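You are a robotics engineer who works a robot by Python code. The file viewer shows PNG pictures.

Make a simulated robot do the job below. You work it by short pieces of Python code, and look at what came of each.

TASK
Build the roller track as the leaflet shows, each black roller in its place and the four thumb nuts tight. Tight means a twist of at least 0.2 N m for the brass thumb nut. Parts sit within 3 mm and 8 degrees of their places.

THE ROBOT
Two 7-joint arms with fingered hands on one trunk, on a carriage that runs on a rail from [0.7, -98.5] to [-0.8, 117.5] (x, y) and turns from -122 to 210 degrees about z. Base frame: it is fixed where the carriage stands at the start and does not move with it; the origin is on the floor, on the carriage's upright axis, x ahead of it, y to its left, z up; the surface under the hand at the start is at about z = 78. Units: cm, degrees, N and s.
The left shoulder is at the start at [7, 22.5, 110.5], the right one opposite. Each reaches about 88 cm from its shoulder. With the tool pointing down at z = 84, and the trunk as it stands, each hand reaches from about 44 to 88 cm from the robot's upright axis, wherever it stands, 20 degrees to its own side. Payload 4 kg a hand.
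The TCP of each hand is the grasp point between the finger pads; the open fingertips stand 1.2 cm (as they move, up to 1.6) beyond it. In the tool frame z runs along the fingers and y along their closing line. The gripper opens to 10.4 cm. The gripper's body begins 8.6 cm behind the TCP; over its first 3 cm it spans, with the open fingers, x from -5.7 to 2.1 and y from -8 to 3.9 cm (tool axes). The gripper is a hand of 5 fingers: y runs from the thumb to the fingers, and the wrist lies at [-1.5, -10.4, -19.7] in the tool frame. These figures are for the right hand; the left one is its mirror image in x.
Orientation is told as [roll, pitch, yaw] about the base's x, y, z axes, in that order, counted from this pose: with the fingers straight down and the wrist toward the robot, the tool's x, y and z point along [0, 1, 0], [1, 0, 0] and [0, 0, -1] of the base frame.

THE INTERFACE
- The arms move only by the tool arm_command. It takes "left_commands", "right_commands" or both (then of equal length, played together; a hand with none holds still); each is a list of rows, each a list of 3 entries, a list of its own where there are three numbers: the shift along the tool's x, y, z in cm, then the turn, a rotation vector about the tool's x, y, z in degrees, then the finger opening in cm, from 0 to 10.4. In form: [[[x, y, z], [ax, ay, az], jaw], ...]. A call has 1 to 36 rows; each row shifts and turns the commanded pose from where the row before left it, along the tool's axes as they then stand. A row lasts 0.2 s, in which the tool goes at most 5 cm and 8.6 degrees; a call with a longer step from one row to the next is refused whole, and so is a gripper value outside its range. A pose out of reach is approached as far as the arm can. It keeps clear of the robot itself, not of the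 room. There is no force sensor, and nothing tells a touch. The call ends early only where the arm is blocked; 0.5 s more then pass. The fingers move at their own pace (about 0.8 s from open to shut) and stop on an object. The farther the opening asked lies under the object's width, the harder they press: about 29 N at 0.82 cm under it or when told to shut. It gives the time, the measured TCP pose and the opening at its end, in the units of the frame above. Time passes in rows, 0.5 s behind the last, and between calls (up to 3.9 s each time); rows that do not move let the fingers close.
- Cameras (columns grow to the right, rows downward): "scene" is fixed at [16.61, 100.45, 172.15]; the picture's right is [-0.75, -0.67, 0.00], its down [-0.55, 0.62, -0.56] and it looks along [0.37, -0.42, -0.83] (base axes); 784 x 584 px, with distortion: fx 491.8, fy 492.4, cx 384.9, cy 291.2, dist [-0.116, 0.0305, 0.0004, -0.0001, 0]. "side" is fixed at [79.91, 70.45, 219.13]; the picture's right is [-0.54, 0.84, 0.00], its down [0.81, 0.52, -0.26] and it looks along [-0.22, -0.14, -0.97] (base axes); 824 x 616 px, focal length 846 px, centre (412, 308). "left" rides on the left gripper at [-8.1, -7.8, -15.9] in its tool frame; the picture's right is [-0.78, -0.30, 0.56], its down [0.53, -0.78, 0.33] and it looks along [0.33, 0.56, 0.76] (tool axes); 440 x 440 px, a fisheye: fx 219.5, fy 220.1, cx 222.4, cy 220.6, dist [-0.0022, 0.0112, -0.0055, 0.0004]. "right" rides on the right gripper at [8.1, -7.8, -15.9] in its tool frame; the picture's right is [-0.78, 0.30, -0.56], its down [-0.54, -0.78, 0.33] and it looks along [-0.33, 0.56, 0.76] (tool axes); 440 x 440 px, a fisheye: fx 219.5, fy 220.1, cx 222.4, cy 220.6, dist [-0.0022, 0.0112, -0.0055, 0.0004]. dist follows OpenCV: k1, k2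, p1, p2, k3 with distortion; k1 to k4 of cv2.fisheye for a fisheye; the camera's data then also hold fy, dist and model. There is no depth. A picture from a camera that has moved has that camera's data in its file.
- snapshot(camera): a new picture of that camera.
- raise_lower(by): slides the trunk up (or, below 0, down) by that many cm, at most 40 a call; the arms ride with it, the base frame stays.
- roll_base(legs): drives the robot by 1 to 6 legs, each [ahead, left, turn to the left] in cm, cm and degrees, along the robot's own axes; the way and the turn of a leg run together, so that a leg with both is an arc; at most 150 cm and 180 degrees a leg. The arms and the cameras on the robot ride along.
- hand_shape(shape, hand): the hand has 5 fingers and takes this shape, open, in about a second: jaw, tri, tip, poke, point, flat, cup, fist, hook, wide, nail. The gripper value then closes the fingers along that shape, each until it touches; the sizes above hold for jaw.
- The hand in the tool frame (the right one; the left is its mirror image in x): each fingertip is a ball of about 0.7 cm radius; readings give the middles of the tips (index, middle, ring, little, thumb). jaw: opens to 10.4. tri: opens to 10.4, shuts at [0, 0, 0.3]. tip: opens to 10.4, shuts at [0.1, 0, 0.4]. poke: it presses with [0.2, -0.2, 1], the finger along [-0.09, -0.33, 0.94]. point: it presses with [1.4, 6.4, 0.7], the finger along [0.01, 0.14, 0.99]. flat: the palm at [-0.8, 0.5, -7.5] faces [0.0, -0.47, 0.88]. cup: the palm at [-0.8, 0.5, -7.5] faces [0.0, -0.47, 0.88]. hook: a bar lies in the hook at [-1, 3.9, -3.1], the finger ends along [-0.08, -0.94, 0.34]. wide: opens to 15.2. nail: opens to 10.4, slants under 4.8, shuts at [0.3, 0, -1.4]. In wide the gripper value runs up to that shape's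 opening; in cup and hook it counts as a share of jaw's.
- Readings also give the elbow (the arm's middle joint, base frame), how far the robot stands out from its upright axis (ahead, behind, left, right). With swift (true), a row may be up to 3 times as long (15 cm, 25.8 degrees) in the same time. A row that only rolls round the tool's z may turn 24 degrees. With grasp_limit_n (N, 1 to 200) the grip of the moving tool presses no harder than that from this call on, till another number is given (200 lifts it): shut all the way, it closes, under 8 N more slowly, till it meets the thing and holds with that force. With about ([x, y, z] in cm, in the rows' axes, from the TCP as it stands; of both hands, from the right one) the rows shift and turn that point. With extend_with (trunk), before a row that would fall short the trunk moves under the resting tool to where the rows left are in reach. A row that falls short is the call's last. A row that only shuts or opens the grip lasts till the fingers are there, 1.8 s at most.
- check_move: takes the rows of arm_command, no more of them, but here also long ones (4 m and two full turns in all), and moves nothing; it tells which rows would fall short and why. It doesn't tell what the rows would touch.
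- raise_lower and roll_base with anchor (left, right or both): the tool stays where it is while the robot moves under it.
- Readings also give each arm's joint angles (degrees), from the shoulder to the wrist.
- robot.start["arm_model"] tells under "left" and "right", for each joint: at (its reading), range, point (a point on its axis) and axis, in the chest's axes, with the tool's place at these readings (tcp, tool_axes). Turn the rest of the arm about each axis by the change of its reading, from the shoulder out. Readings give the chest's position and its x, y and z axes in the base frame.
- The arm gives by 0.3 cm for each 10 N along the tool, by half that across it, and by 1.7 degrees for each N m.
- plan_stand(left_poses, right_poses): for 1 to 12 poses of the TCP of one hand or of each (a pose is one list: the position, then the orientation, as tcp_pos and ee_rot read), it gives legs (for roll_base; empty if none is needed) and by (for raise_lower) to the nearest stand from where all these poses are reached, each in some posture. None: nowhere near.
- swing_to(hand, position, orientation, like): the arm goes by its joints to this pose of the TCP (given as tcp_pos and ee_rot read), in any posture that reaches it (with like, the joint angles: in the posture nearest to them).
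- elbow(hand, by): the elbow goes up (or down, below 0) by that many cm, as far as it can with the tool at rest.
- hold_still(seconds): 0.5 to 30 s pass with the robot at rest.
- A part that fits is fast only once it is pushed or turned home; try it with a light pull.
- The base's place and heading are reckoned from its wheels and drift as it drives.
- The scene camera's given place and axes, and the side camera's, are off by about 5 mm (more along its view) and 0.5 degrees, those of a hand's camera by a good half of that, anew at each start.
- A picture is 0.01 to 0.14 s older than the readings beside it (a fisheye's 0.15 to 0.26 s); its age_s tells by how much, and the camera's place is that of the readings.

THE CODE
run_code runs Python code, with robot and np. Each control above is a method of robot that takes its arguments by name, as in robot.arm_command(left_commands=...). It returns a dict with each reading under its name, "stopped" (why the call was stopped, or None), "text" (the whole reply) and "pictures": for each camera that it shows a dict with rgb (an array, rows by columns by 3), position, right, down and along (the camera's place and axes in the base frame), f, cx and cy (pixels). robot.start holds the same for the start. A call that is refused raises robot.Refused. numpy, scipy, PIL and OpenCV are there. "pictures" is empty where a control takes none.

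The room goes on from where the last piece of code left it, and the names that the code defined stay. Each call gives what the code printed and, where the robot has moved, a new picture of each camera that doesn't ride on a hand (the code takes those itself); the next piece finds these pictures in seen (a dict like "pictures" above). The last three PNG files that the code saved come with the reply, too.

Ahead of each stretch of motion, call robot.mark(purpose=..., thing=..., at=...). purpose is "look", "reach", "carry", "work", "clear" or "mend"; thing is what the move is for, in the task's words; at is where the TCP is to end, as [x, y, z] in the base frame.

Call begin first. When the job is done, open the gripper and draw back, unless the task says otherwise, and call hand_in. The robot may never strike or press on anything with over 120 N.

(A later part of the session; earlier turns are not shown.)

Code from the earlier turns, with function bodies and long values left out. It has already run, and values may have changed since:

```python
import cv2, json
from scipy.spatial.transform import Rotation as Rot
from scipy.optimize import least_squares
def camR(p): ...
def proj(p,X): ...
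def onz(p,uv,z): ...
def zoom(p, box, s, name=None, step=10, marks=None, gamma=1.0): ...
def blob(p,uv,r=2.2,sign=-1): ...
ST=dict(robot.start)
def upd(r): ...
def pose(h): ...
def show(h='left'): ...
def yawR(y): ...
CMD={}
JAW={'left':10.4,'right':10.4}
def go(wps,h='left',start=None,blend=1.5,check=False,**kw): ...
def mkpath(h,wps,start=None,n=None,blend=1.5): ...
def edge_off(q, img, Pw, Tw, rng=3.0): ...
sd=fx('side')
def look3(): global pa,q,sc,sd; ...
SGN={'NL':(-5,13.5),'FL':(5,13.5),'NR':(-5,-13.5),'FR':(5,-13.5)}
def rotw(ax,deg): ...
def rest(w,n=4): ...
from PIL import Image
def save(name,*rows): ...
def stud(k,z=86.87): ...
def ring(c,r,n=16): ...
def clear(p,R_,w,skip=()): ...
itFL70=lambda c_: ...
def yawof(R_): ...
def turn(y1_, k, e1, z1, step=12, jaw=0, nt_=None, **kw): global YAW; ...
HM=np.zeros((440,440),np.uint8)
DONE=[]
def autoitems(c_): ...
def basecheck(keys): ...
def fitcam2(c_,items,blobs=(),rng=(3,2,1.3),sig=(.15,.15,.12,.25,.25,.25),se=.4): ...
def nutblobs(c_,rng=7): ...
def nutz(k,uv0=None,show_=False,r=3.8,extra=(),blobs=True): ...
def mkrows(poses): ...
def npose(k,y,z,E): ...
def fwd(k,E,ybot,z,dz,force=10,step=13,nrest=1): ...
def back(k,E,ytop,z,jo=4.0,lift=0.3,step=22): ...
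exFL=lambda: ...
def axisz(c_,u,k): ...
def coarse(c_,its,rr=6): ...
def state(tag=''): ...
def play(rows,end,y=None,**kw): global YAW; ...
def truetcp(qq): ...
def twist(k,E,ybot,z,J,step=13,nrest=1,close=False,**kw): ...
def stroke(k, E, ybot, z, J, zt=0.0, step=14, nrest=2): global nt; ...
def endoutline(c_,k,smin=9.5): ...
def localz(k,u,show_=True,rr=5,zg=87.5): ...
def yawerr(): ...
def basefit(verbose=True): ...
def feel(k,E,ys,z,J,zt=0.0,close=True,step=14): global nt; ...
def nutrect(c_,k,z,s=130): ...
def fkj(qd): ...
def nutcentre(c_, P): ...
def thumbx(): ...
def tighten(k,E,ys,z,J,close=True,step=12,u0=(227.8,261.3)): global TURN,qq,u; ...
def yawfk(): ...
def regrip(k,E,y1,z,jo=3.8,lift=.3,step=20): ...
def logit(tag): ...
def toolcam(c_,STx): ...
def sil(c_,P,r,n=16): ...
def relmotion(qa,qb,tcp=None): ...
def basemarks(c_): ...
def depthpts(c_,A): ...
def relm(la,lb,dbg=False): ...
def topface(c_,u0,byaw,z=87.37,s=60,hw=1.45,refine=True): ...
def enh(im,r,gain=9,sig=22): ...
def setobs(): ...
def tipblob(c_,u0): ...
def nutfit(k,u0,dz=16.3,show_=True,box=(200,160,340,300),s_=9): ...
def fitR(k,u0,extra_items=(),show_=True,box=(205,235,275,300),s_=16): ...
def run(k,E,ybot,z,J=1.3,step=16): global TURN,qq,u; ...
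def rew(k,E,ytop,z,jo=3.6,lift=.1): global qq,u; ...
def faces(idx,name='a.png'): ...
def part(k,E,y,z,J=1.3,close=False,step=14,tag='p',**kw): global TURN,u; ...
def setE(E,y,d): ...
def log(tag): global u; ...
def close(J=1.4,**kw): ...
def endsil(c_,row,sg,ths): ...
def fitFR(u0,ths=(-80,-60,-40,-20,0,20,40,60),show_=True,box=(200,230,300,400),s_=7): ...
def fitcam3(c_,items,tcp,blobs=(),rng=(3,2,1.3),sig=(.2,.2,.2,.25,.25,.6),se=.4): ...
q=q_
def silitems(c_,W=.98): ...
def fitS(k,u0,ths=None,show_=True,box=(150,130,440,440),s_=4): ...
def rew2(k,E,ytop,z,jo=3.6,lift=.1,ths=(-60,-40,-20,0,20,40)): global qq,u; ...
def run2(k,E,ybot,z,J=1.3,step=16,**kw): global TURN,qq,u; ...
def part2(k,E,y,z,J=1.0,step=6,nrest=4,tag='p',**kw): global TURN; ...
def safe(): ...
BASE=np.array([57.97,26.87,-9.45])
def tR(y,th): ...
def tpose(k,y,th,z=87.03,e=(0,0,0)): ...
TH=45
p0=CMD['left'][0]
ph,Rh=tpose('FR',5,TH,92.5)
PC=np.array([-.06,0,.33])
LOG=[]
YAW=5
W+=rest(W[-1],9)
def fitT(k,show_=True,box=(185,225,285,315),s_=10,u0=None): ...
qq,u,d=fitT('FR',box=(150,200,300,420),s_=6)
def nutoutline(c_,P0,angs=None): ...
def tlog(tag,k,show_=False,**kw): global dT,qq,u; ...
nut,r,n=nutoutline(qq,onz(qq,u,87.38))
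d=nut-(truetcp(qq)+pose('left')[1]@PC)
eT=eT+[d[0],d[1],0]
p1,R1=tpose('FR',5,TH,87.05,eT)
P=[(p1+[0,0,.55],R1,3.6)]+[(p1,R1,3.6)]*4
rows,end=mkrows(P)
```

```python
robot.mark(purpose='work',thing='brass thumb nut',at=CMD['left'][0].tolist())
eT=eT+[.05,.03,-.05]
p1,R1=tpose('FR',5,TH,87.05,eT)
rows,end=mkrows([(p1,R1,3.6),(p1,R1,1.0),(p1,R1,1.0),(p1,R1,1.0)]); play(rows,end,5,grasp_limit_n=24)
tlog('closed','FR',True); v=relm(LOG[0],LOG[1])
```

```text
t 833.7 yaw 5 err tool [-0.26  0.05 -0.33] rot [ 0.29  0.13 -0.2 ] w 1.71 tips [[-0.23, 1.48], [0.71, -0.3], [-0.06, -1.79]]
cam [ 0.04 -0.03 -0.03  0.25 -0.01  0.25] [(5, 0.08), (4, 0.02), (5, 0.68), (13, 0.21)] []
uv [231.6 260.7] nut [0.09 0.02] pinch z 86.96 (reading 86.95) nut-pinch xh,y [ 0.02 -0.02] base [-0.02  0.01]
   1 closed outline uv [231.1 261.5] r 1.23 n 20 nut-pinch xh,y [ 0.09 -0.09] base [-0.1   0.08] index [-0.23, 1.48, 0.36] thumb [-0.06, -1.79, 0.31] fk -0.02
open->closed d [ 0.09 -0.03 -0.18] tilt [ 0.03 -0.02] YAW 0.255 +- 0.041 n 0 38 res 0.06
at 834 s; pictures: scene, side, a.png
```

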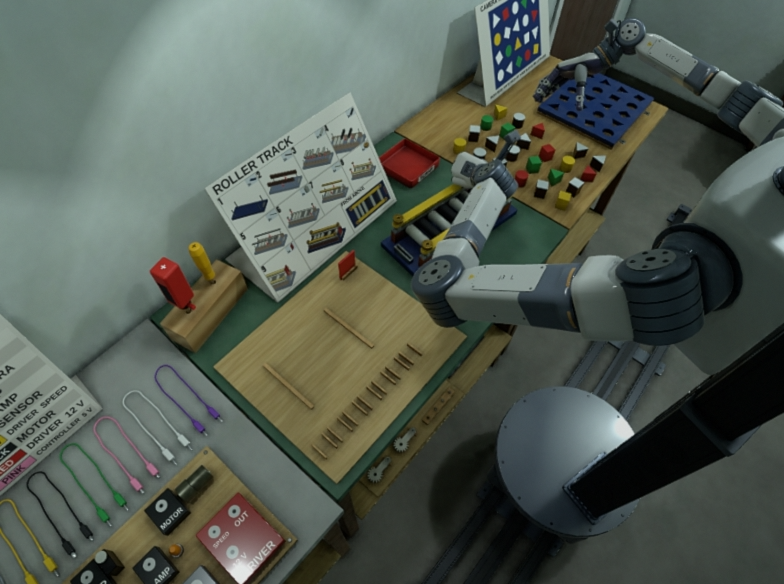

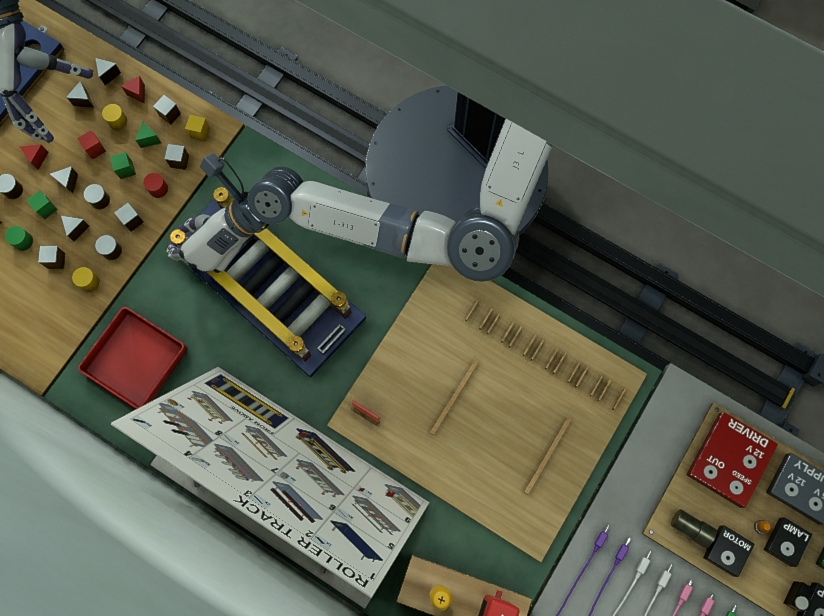

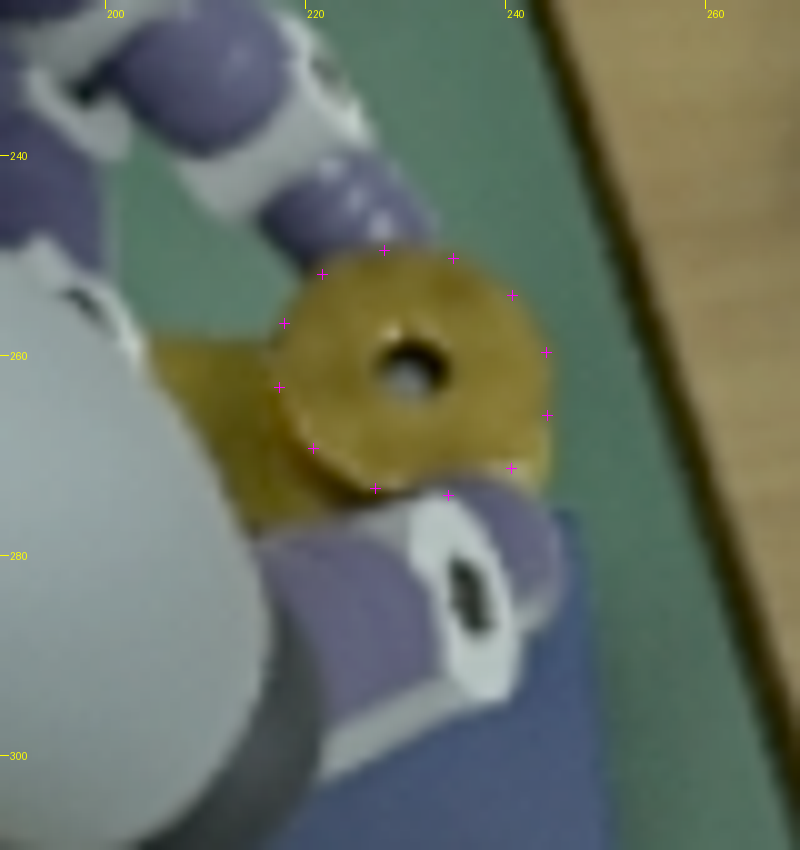

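```python
def ttwist(k,y1,e1=None,J=1.0,step=5,nrest=3,z=87.05,**kw):
    global eT
    e0=eT.copy(); e1=e0 if e1 is None else np.array(e1,float); n=int(np.ceil(abs(YAW-y1)/step))
    P=[tpose(k,YAW+(y1-YAW)*i/n,TH,z,e0+(e1-e0)*i/n)+(J,) for i in range(1,n+1)]; P+=[P[-1]]*nrest
    rows,end=mkrows(P); play(rows,end,y1,**kw); eT=e1
def tfaces(idx,name='b.png'):
    A_=[];B2=[]
    for i in idx:
        L=LOG[i]; c_=L[7]; P=L[8]; s=50; hw=1.45; g=(np.arange(int(2*hw*s))+.5)/s-hw; Xg,Yg=np.meshgrid(g,-g)
        Wd=P+np.stack([Xg,Yg,0*Xg],-1)@rotw([0,0,1],BASE[2]).T; uv_=proj(c_,Wd).astype(np.float32); im=cv2.remap(c_['rgb'].astype(np.float32),uv_[...,0],uv_[...,1],cv2.INTER_CUBIC); r=np.hypot(Xg,Yg)
        a=np.clip(255*(np.clip(im,0,255)/np.percentile(im[r<1],98))**.9*.9,0,255).astype(np.uint8).copy(); cv2.putText(a,'%d %s %d'%(i,L[0],L[1]),(2,12),0,.4,(255,0,255)); A_.append(a); B2.append(enh(im,r,sig=18,gain=7))
    save(name,A_,B2); im=Image.open(name); f_=min(2,1750/im.width); im.resize((int(im.width*f_),int(im.height*f_)),Image.BICUBIC).save(name)
ttwist('FR',-10,eT+[0,0,.06]); tlog('tw','FR',True); v=relm(LOG[1],LOG[2]); tfaces([0,1,2])
```

```text
t 835.0 yaw -10 err tool [-0.6  -0.07 -0.02] rot [ 0.18 -0.13 -0.5 ] w 1.67 tips [[-0.11, 1.45], [0.71, -0.3], [-0.12, -1.71]]
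cam [ 0.04 -0.03 -0.16  0.01  0.04  0.13] [(8, 0.09), (7, 0.27), (13, 0.12)] []
uv [226.6 261.9] nut [0.   0.04] pinch z 86.83 (reading 87.03) nut-pinch xh,y [0.46 0.01] base [0.09 0.45]
   2 tw outline uv [226.3 263. ] r 1.22 n 20 nut-pinch xh,y [ 0.53 -0.09] base [0.   0.53] index [-0.11, 1.45, 0.42] thumb [-0.12, -1.71, 0.21] fk -0.33
closed->tw d [-0.24 -0.37  0.31] tilt [ 0.6  -0.52] YAW 0.218 +- 0.114 n 0 30 res 0.47
at 835 s; pictures: scene, side, a.png, b.png
```

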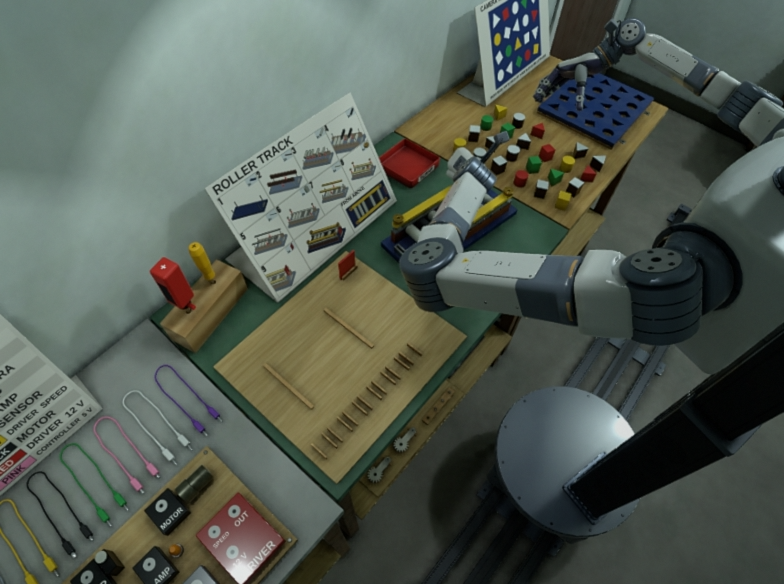

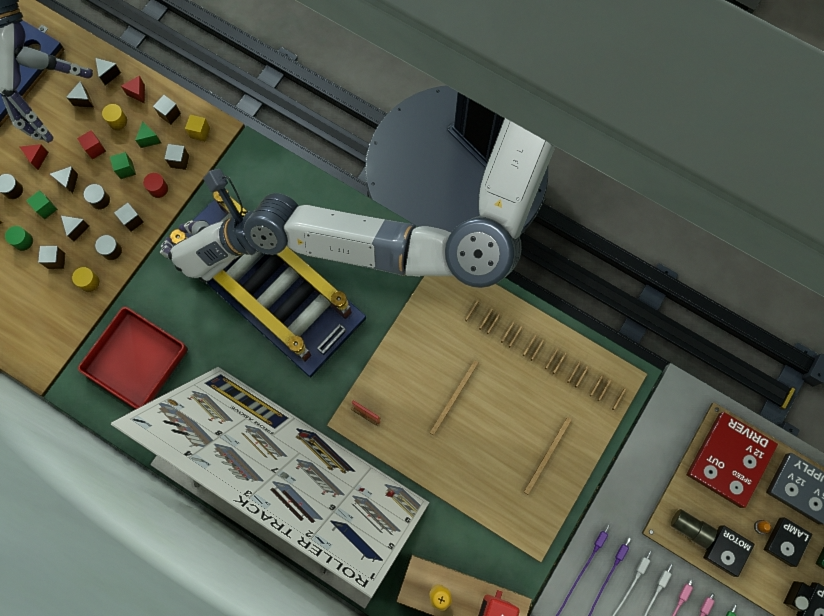

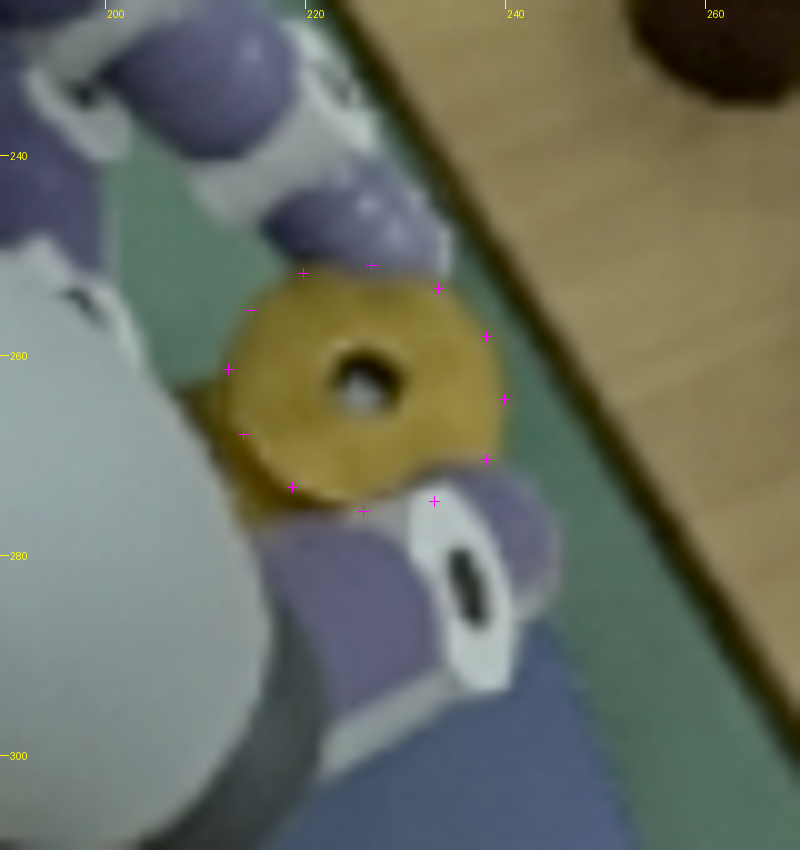

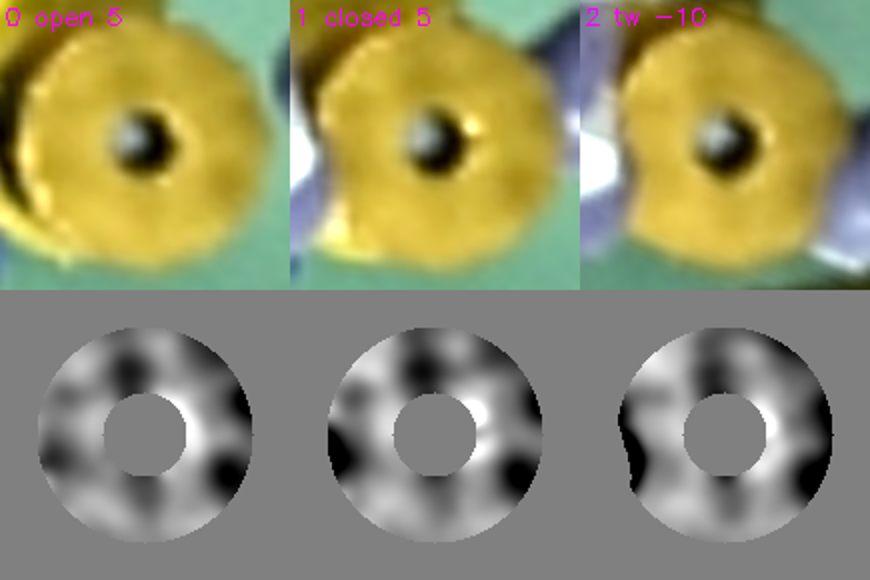

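```python
rows,end=mkrows([CMD['left']+(3.6,)]*2); play(rows,end); tlog('open','FR',True); v=relm(LOG[2],LOG[3],dbg=False); print((yawR(YAW).T@v[:3]).round(2)); tfaces([0,1,2,3]); print(basefit())
```

```text
t 837.2 yaw -10 err tool [-0.38 -0.03 -0.42] rot [ 0.18 -0.13 -0.5 ] w 3.76 tips [[-0.1, 2.59], [0.93, -0.39], [0.06, -2.67]]
cam [ 0.04  0.   -0.19  0.01  0.02  0.17] [(8, 0.1), (7, 0.15), (13, 0.15)] []
uv [231.6 261.5] nut [-0.02  0.02] pinch z 86.94 (reading 87.16) nut-pinch xh,y [ 0.   -0.12] base [-0.12  0.02]
   3 open outline uv [231.1 262.3] r 1.23 n 22 nut-pinch xh,y [ 0.08 -0.19] base [-0.17  0.11] index [-0.1, 2.59, 0.34] thumb [0.06, -2.67, 0.26] fk -0.29
tw->open d [-0.    0.48  0.12] tilt [ 0.21 -0.14] YAW 0.261 +- 0.022 n 4 34 res 0.16
[ 0.48 -0.08 -0.12]
base [57.91 26.57 -9.6 ] [33, 15] was [57.97 26.87 -9.45]
[57.91 26.57 -9.6 ]
at 837 s; pictures: scene, side, a.png, b.png
```

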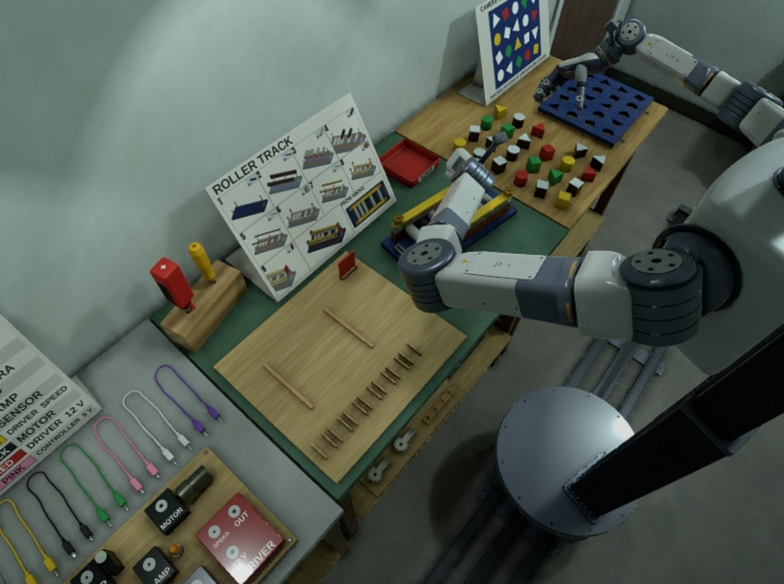

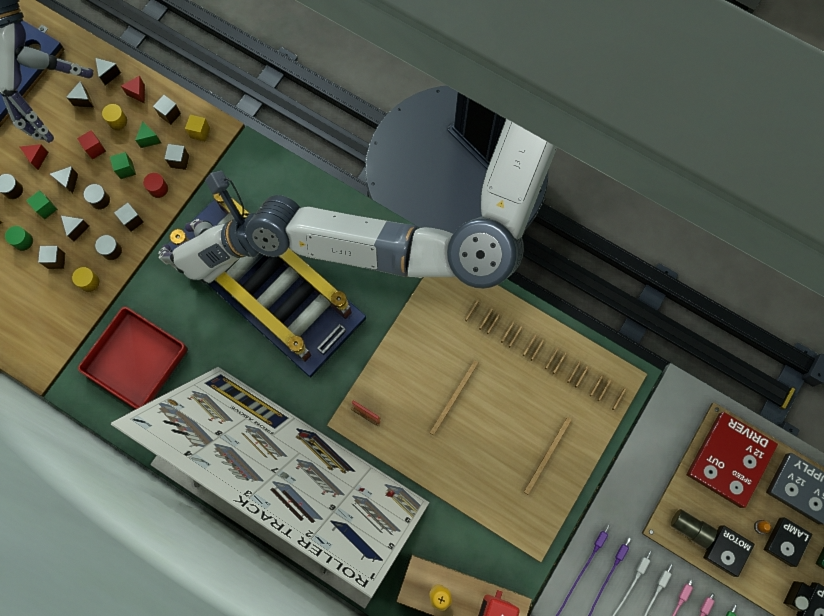

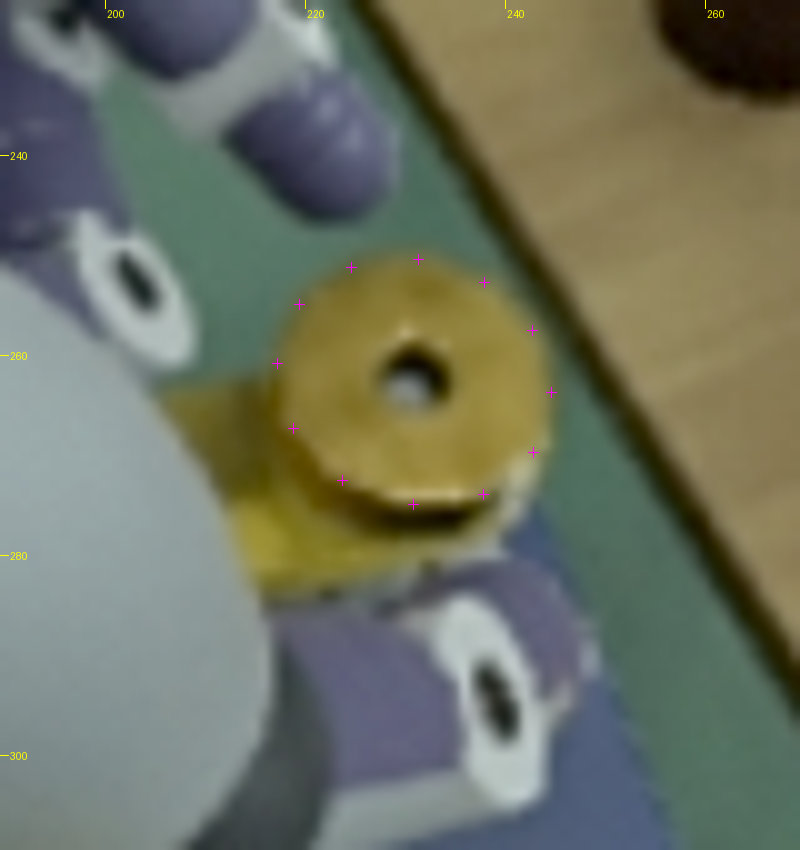

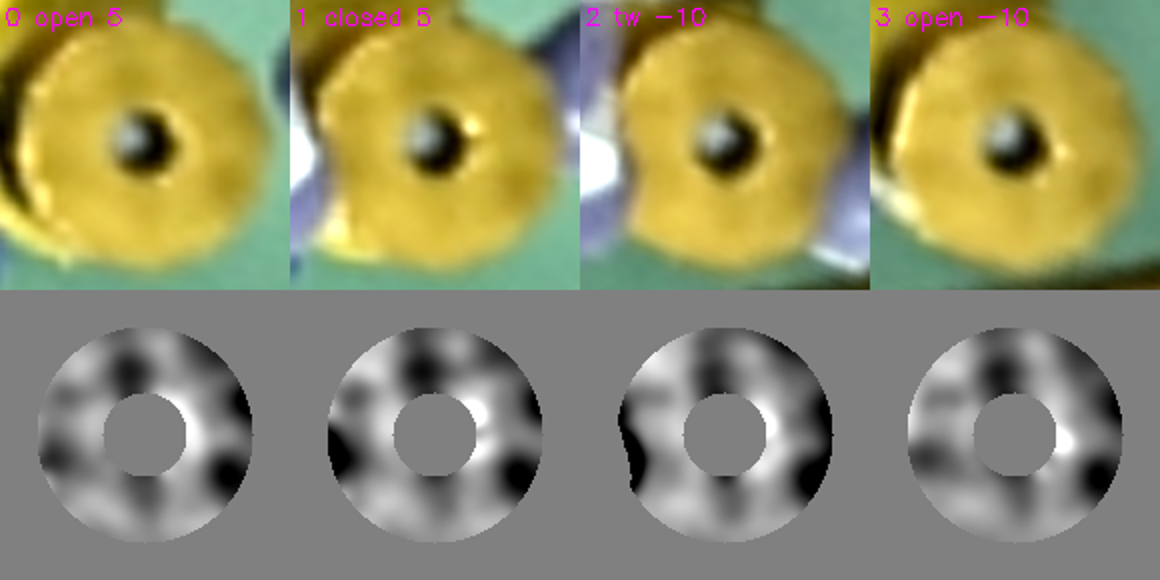

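```python
def yawabs():
    Rt_=camR(qq).T@camR(q)@pose('left')[1]; return np.degrees(Rot.from_matrix(Rt_@CMD['left'][1].T).as_rotvec()).round(2)
import io,contextlib
def tl(tag,k):
    with contextlib.redirect_stdout(io.StringIO()): tlog(tag,k)
    t=np.array(ST['left_fingertips']); rv=np.degrees(Rot.from_matrix(pose('left')[1]@CMD['left'][1].T).as_rotvec())
    print(len(LOG)-1,tag,YAW,'pic',yawabs(),'read %.2f'%rv[2],'fk',yawfk(),'nut-pinch',(yawR(YAW).T@dT).round(2),'idx',t[0].tolist(),'th',t[4].tolist())
    return (yawR(YAW).T@dT)
print(yawabs())
eT=eT+yawR(YAW)@[.2,-.1,0]+[0,0,.05]
p1,R1=tpose('FR',-10,TH,87.05,eT)
with contextlib.redirect_stdout(io.StringIO()):
    rows,end=mkrows([(p1,R1,3.6),(p1,R1,1.0),(p1,R1,1.0),(p1,R1,1.0)]); play(rows,end,-10,grasp_limit_n=24)
tl('closed','FR')
for i in range(5):
    with contextlib.redirect_stdout(io.StringIO()): ttwist('FR',YAW-3,nrest=2)
    dd=tl('tw','FR'); t=np.array(ST['left_fingertips'])
    if abs(dd[0])>.42 or abs(t[4,0])>.5 or abs(t[0,0])>.6: break
tfaces(list(range(3,len(LOG)))); zoom(q,(190,225,270,310),8,'a.png',step=20,gamma=.7)
```

```text
[ 0.19 -0.11 -0.33]
4 closed -10 pic [ 0.31 -0.11 -0.22] read -0.40 fk -0.16 nut-pinch [-0.34 -0.07 -0.55] idx [0.02, 1.53, 0.35] th [0.01, -1.61, 0.25]
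5 tw -13 pic [ 0.37 -0.17 -0.02] read -0.10 fk 0.19 nut-pinch [-0.31 -0.1  -0.49] idx [0.02, 1.53, 0.35] th [0.01, -1.61, 0.25]
6 tw -16 pic [0.46 0.09 0.21] read -0.00 fk 0.23 nut-pinch [-0.43 -0.11 -0.51] idx [0.02, 1.53, 0.35] th [-0.12, -1.53, 0.28]
at 840 s; pictures: scene, side, b.png, a.png
```

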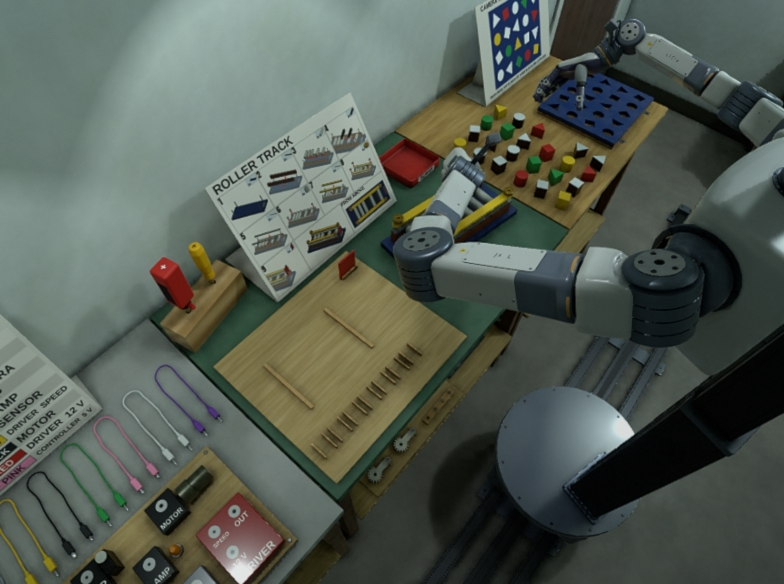

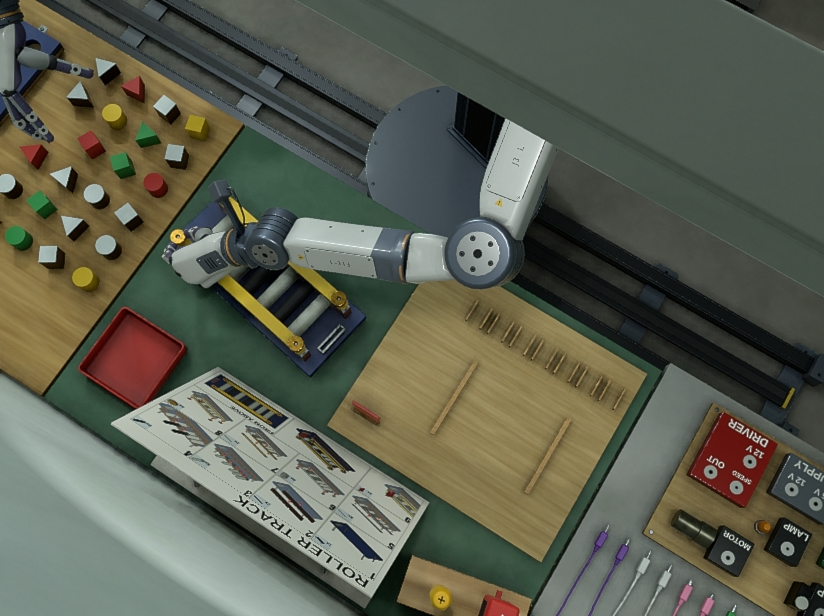

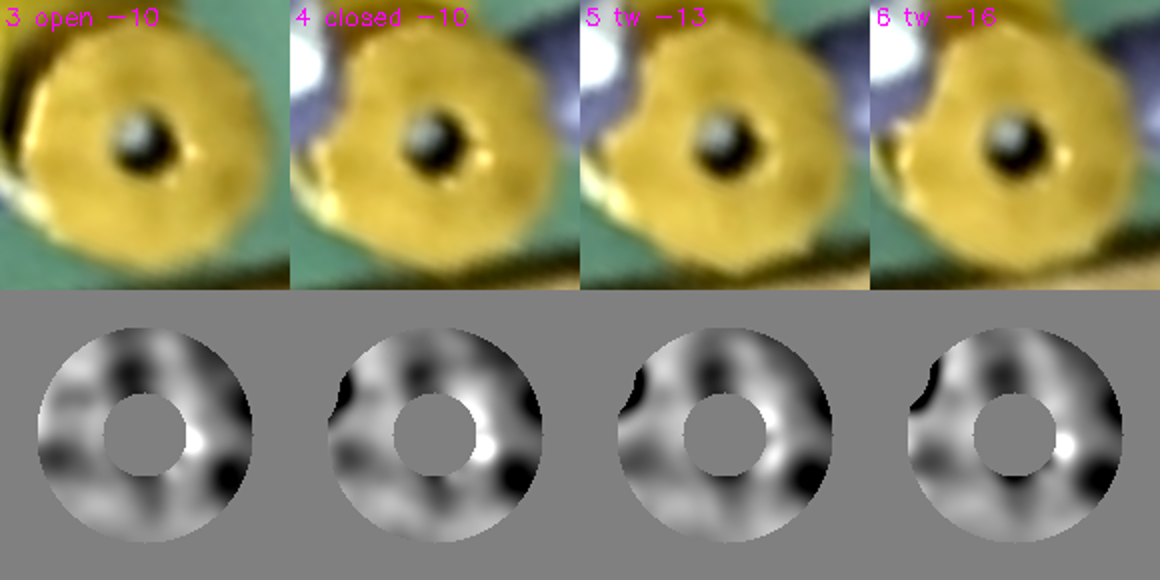

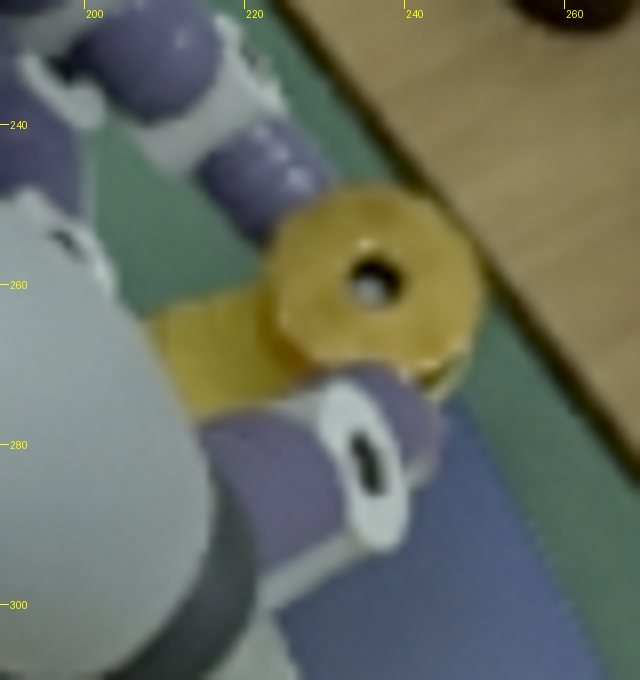

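```python
rows,end=mkrows([CMD['left']+(3.6,)]*2); play(rows,end); tl('open','FR'); v=relm(LOG[-2],LOG[-1]); print((yawR(YAW).T@v[:3]).round(2)); tfaces([0,3,6,7]); print(eT)
if 'FR' not in DONE: DONE.append('FR')
TLFR=LOG
```

```text
t 841.8 yaw -16 err tool [-0.34 -0.18 -0.42] rot [ 0.25  0.14 -0.5 ] w 3.73 tips [[0.05, 2.57], [0.81, -0.39], [0.04, -2.73]]
7 open -16 pic [ 0.26  0.17 -0.37] read -0.50 fk -0.15 nut-pinch [-0.08  0.09 -0.43] idx [0.05, 2.57, 0.33] th [0.04, -2.73, 0.35]
tw->open d [-0.14 -0.3   0.09] tilt [-0.2  0.1] YAW -0.721 +- 0.020 n 5 36 res 0.13
[-0.32 -0.05 -0.09]
[-0.02  0.15 -0.41]
at 842 s; pictures: scene, side, b.png
```

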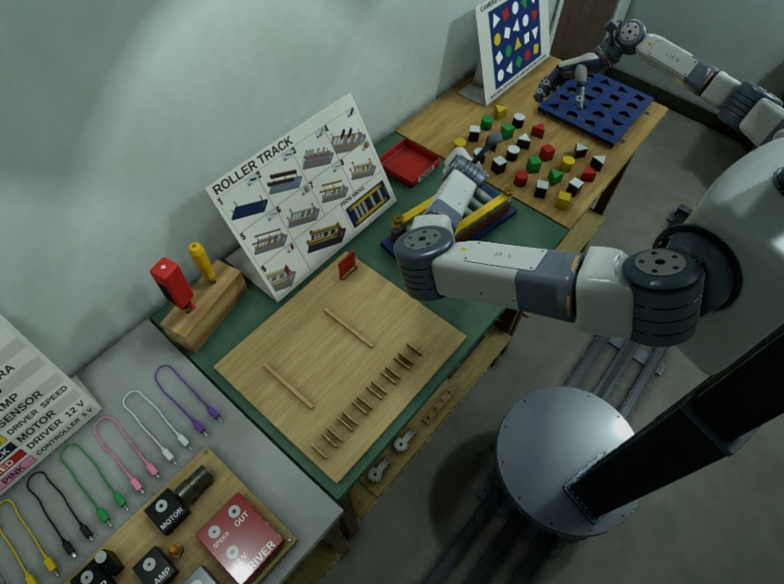

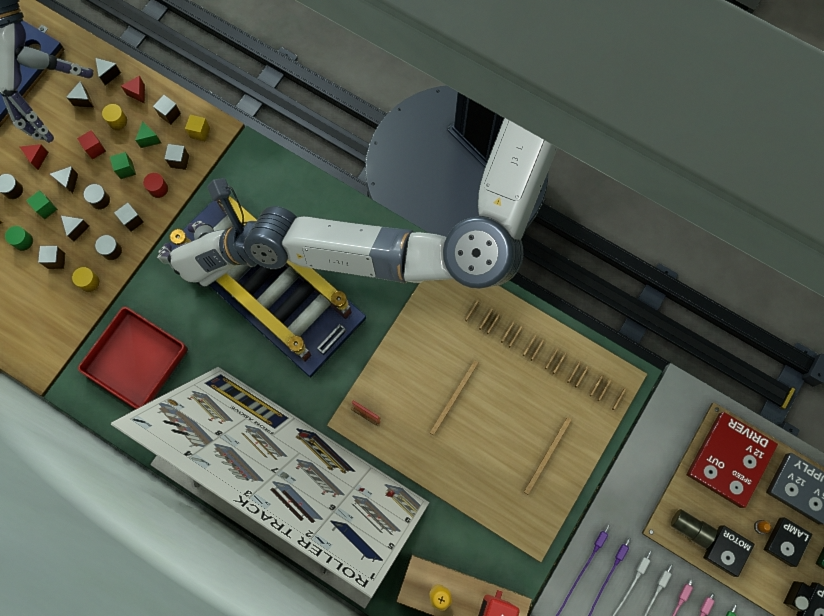

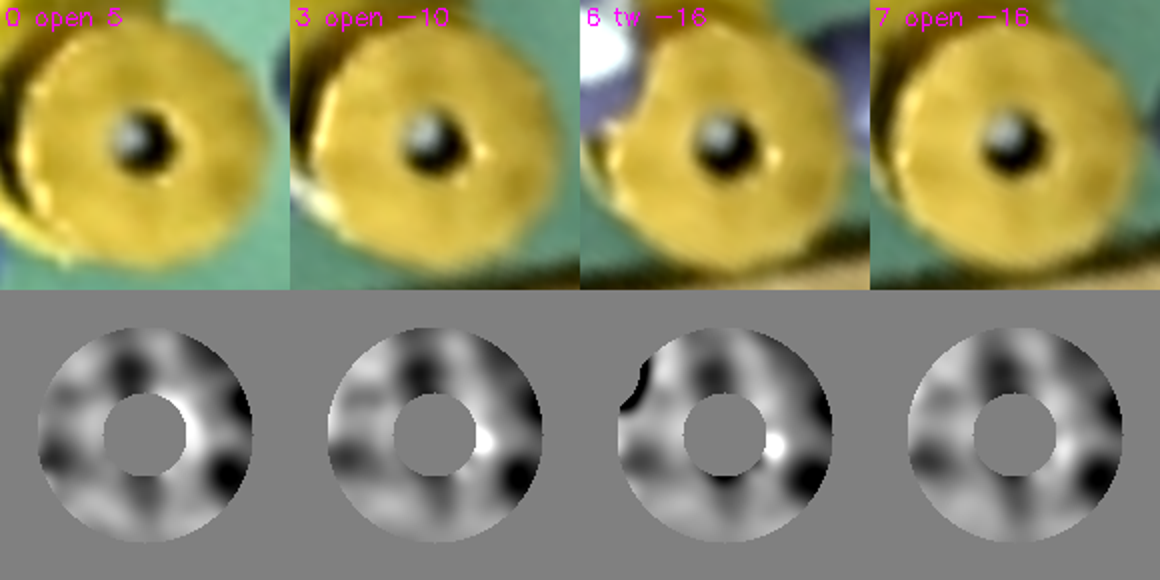

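```python
def tgo(k0,k,y=-4,via=None):
    global YAW,LOG
    p0,R0_=CMD['left']; p1,R1=tpose(k,y,TH,87.05,eT)
    robot.mark(purpose='reach',thing='brass thumb nut',at=p1.tolist())
    W=[(p0+[0,0,2.7],R0_,3.6,1.3),(p1+[0,0,2.7],R1,3.6,3.0),(p1+[0,0,1.2],R1,3.6,1.2),(p1,R1,3.6,.6)]; W+=rest(W[-1],9)
    rows,end,j=mkpath('left',W,CMD['left'],blend=1.0); p,R_=CMD['left']; mn=[]
    for r_ in rows:
        p=p+R_@r_[0]; R_=R_@Rot.from_rotvec(np.radians(r_[1])).as_matrix(); mn.append(clear(p+[0,0,.45],R_,3.6)[0])
    print(mn)
    go(W,start=CMD['left'],blend=1.0); YAW=y; LOG=[]; return tl('open',k)
eT=np.array([0.,.08,-.41])
dd=tgo('FR','NR'); fitT('NR',box=(150,200,330,420),s_=5)
```

```text
[('FR', 0.52), ('FR', 0.8), ('FR', 0.92), ('FR', 0.9), ('NR', 1.57), ('NR', 1.6), ('NR', 0.78), ('NR', 0.59), ('NR', 0.59), ('NR', 0.51), ('NR', 0.51), ('NR', 0.51), ('NR', 0.51)]
rows 13 err [-0.18  0.17  0.4 ] [ 0.31  0.08 -0.2 ]
t 844.6 stopped None pos [50.66, 14.9, 87.23] rot [-44.7, 0.1, -4.2] w 3.75 q [46.8, 30.7, -78.0, 105.9, 8.6, -49.5, 115.0] elbow [37.9, 62.54, 102.37] chest [-0.25, 33.08, 122.55]
  tips [[0.05, 2.57, 0.33], [0.81, -0.39, -4.67], [2.48, -0.72, -5.56], [3.68, -0.79, -6.24], [-0.03, -2.55, 0.31]]
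0 open -4 pic [ 0.34  0.16 -0.62] read -0.20 fk -0.13 nut-pinch [-0.21 -0.04 -0.36] idx [0.05, 2.57, 0.33] th [-0.03, -2.55, 0.31]
cam [ 0.16 -0.09 -0.    0.03  0.08 -0.42] [(6, 0.3), (6, 0.44), (13, 0.16)] []
uv [233.8 260. ] nut [ 0.11 -0.05] pinch z 87.02 (reading 87.04) nut-pinch xh,y [-0.26  0.06] base [ 0.04 -0.27]
at 845 s; pictures: scene, side, a.png
```

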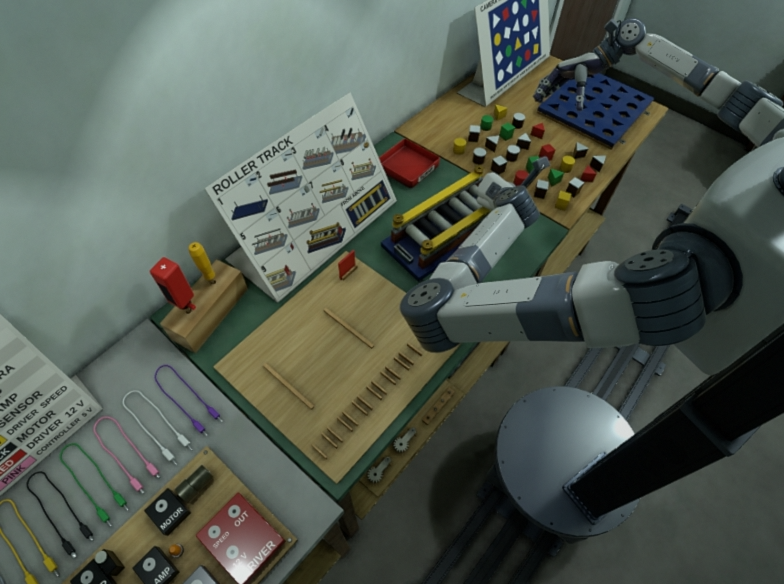

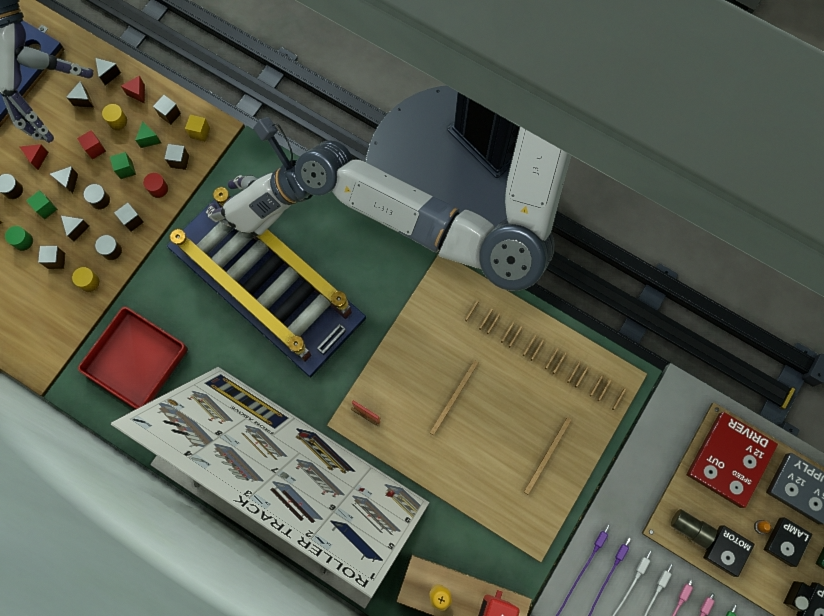

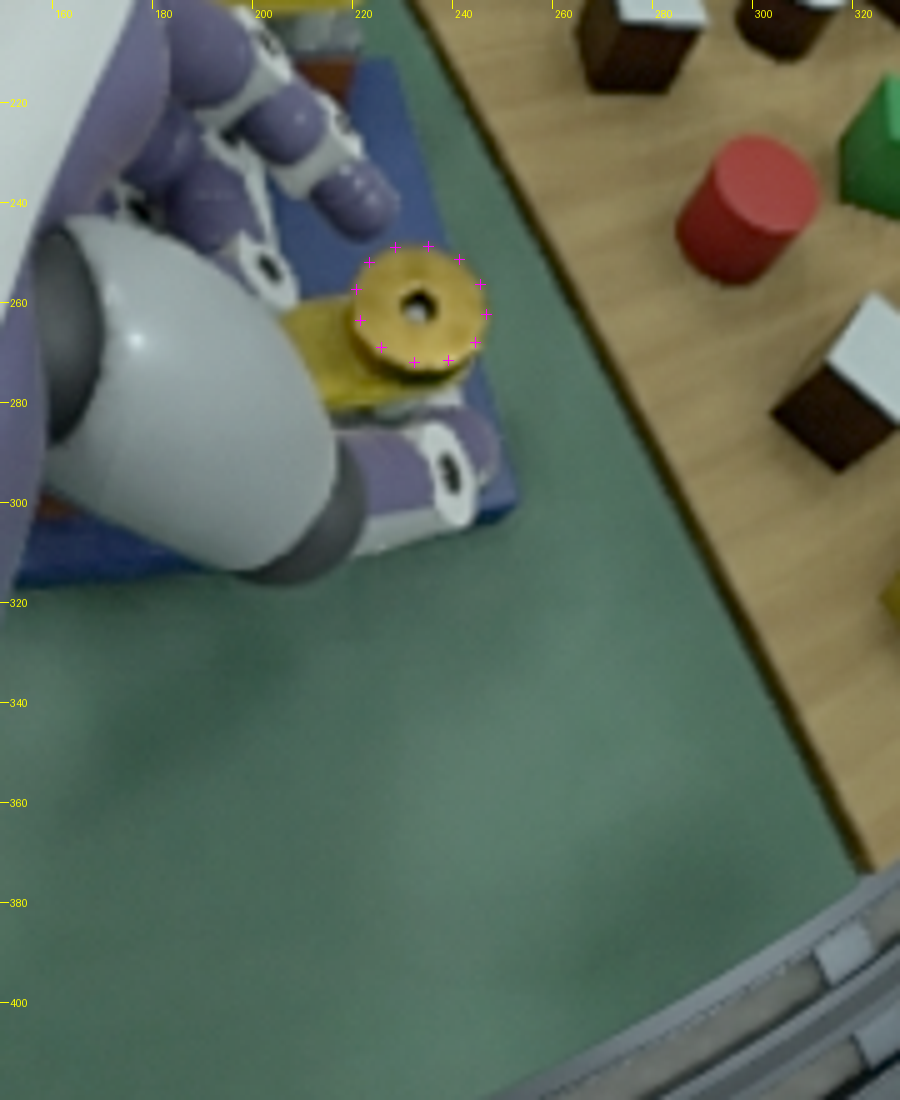

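```python
def tcheck(k,dd,nmax=5,want=(-.03,0.0),lim=24,stepdeg=3):
    global eT
    robot.mark(purpose='work',thing='brass thumb nut',at=CMD['left'][0].tolist())
    eT=eT+yawR(YAW)@[dd[0]-want[0],dd[1]-want[1],0]
    p1,R1=tpose(k,YAW,TH,87.05,eT)
    with contextlib.redirect_stdout(io.StringIO()):
        rows,end=mkrows([(p1,R1,3.6),(p1,R1,1.0),(p1,R1,1.0),(p1,R1,1.0)]); play(rows,end,YAW,grasp_limit_n=lim)
    tl('closed',k); tmore(k,nmax,stepdeg)
def tmore(k,nmax,stepdeg=3,fkstop=.33):
    for i in range(nmax):
        with contextlib.redirect_stdout(io.StringIO()): ttwist(k,YAW-stepdeg,nrest=2)
        dd=tl('tw',k); t=np.array(ST['left_fingertips'])
        if abs(dd[0])>.5 or abs(t[4,0])>.5 or abs(t[0,0])>.6 or yawfk()>fkstop: break
    tfaces(list(range(max(0,len(LOG)-7),len(LOG)))); zoom(q,(190,225,270,310),8,'a.png',step=20,gamma=.7)
tcheck('NR',dd,nmax=4)
```

```text
1 closed -4 pic [ 0.34  0.15 -0.66] read -0.30 fk -0.2 nut-pinch [-0.    0.03 -0.37] idx [-0.02, 1.54, 0.38] th [-0.01, -1.6, 0.16]
2 tw -7 pic [ 0.4   0.12 -0.62] read -0.20 fk -0.05 nut-pinch [-0.01  0.02 -0.39] idx [0.0, 1.61, 0.37] th [0.04, -1.57, 0.31]
3 tw -10 pic [ 0.32  0.08 -0.54] read -0.30 fk -0.22 nut-pinch [-0.06  0.02 -0.37] idx [0.0, 1.61, 0.37] th [-0.14, -1.64, 0.24]
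4 tw -13 pic [ 0.2  -0.03 -0.42] read 0.00 fk 0.13 nut-pinch [-0.01 -0.06 -0.42] idx [0.0, 1.61, 0.37] th [-0.1, -1.78, 0.31]
5 tw -16 pic [ 0.04  0.14 -0.68] read -0.20 fk 0.03 nut-pinch [-0.06 -0.06 -0.46] idx [0.0, 1.61, 0.37] th [-0.17, -1.72, 0.28]
at 850 s; pictures: scene, side, b.png, a.png
```

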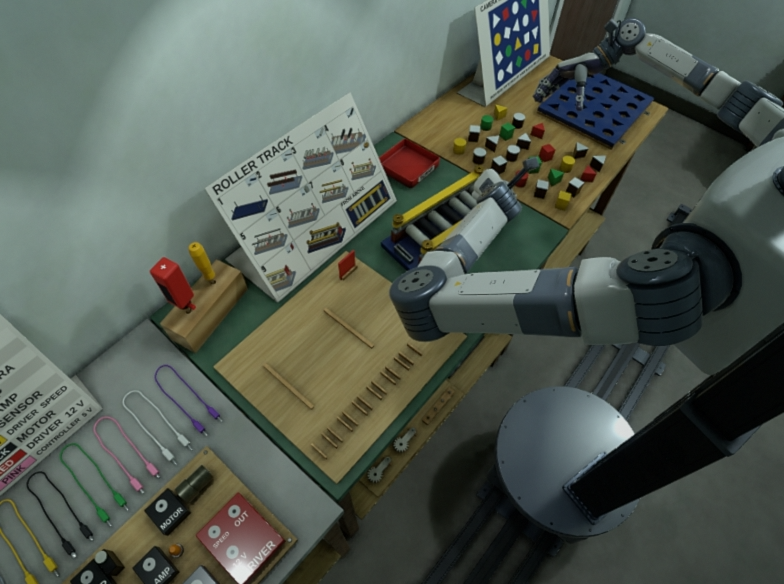

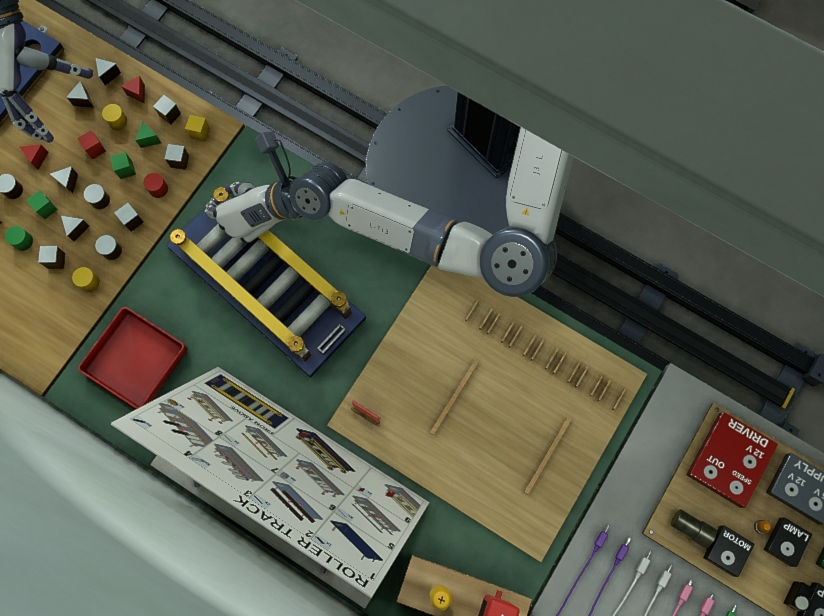

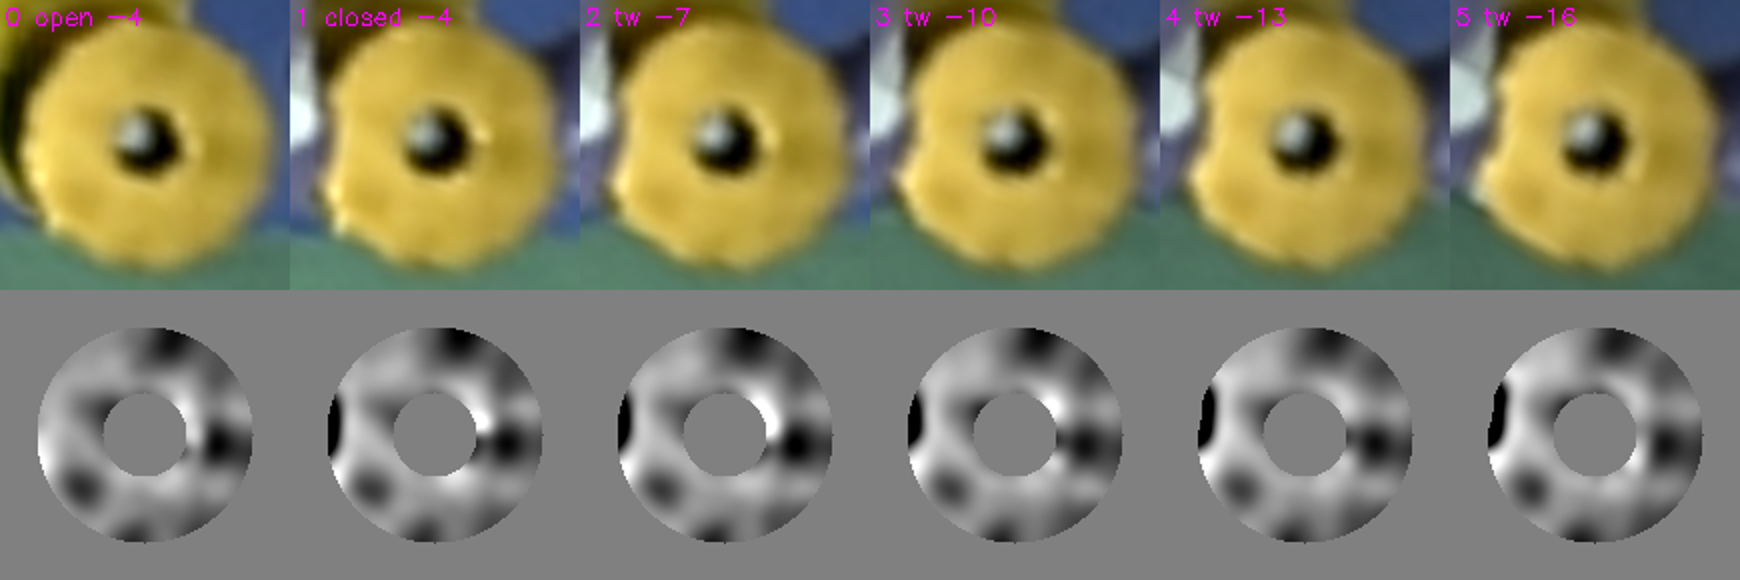

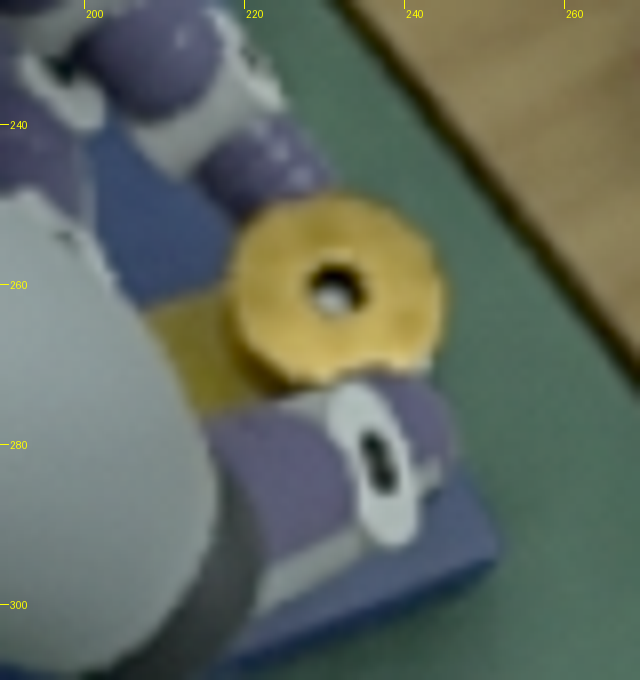

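```python
with contextlib.redirect_stdout(io.StringIO()): ttwist('NR',YAW-3,nrest=2,grasp_limit_n=29)
tl('tw','NR'); tmore('NR',6,3,fkstop=.36)
```

```text
6 tw -19 pic [-0.    0.19 -0.04] read 0.30 fk 0.53 nut-pinch [-0.01 -0.03 -0.33] idx [-0.04, 1.52, 0.33] th [-0.17, -1.71, 0.29]
7 tw -22 pic [0.21 0.08 0.36] read 0.10 fk 0.2 nut-pinch [-0.06  0.11 -0.27] idx [-0.04, 1.61, 0.33] th [-0.17, -1.71, 0.29]
8 tw -25 pic [0.13 0.02 0.2 ] read 0.20 fk 0.4 nut-pinch [-0.01  0.02 -0.23] idx [-0.04, 1.61, 0.33] th [-0.17, -1.71, 0.29]
at 852 s; pictures: scene, side, b.png, a.png
```

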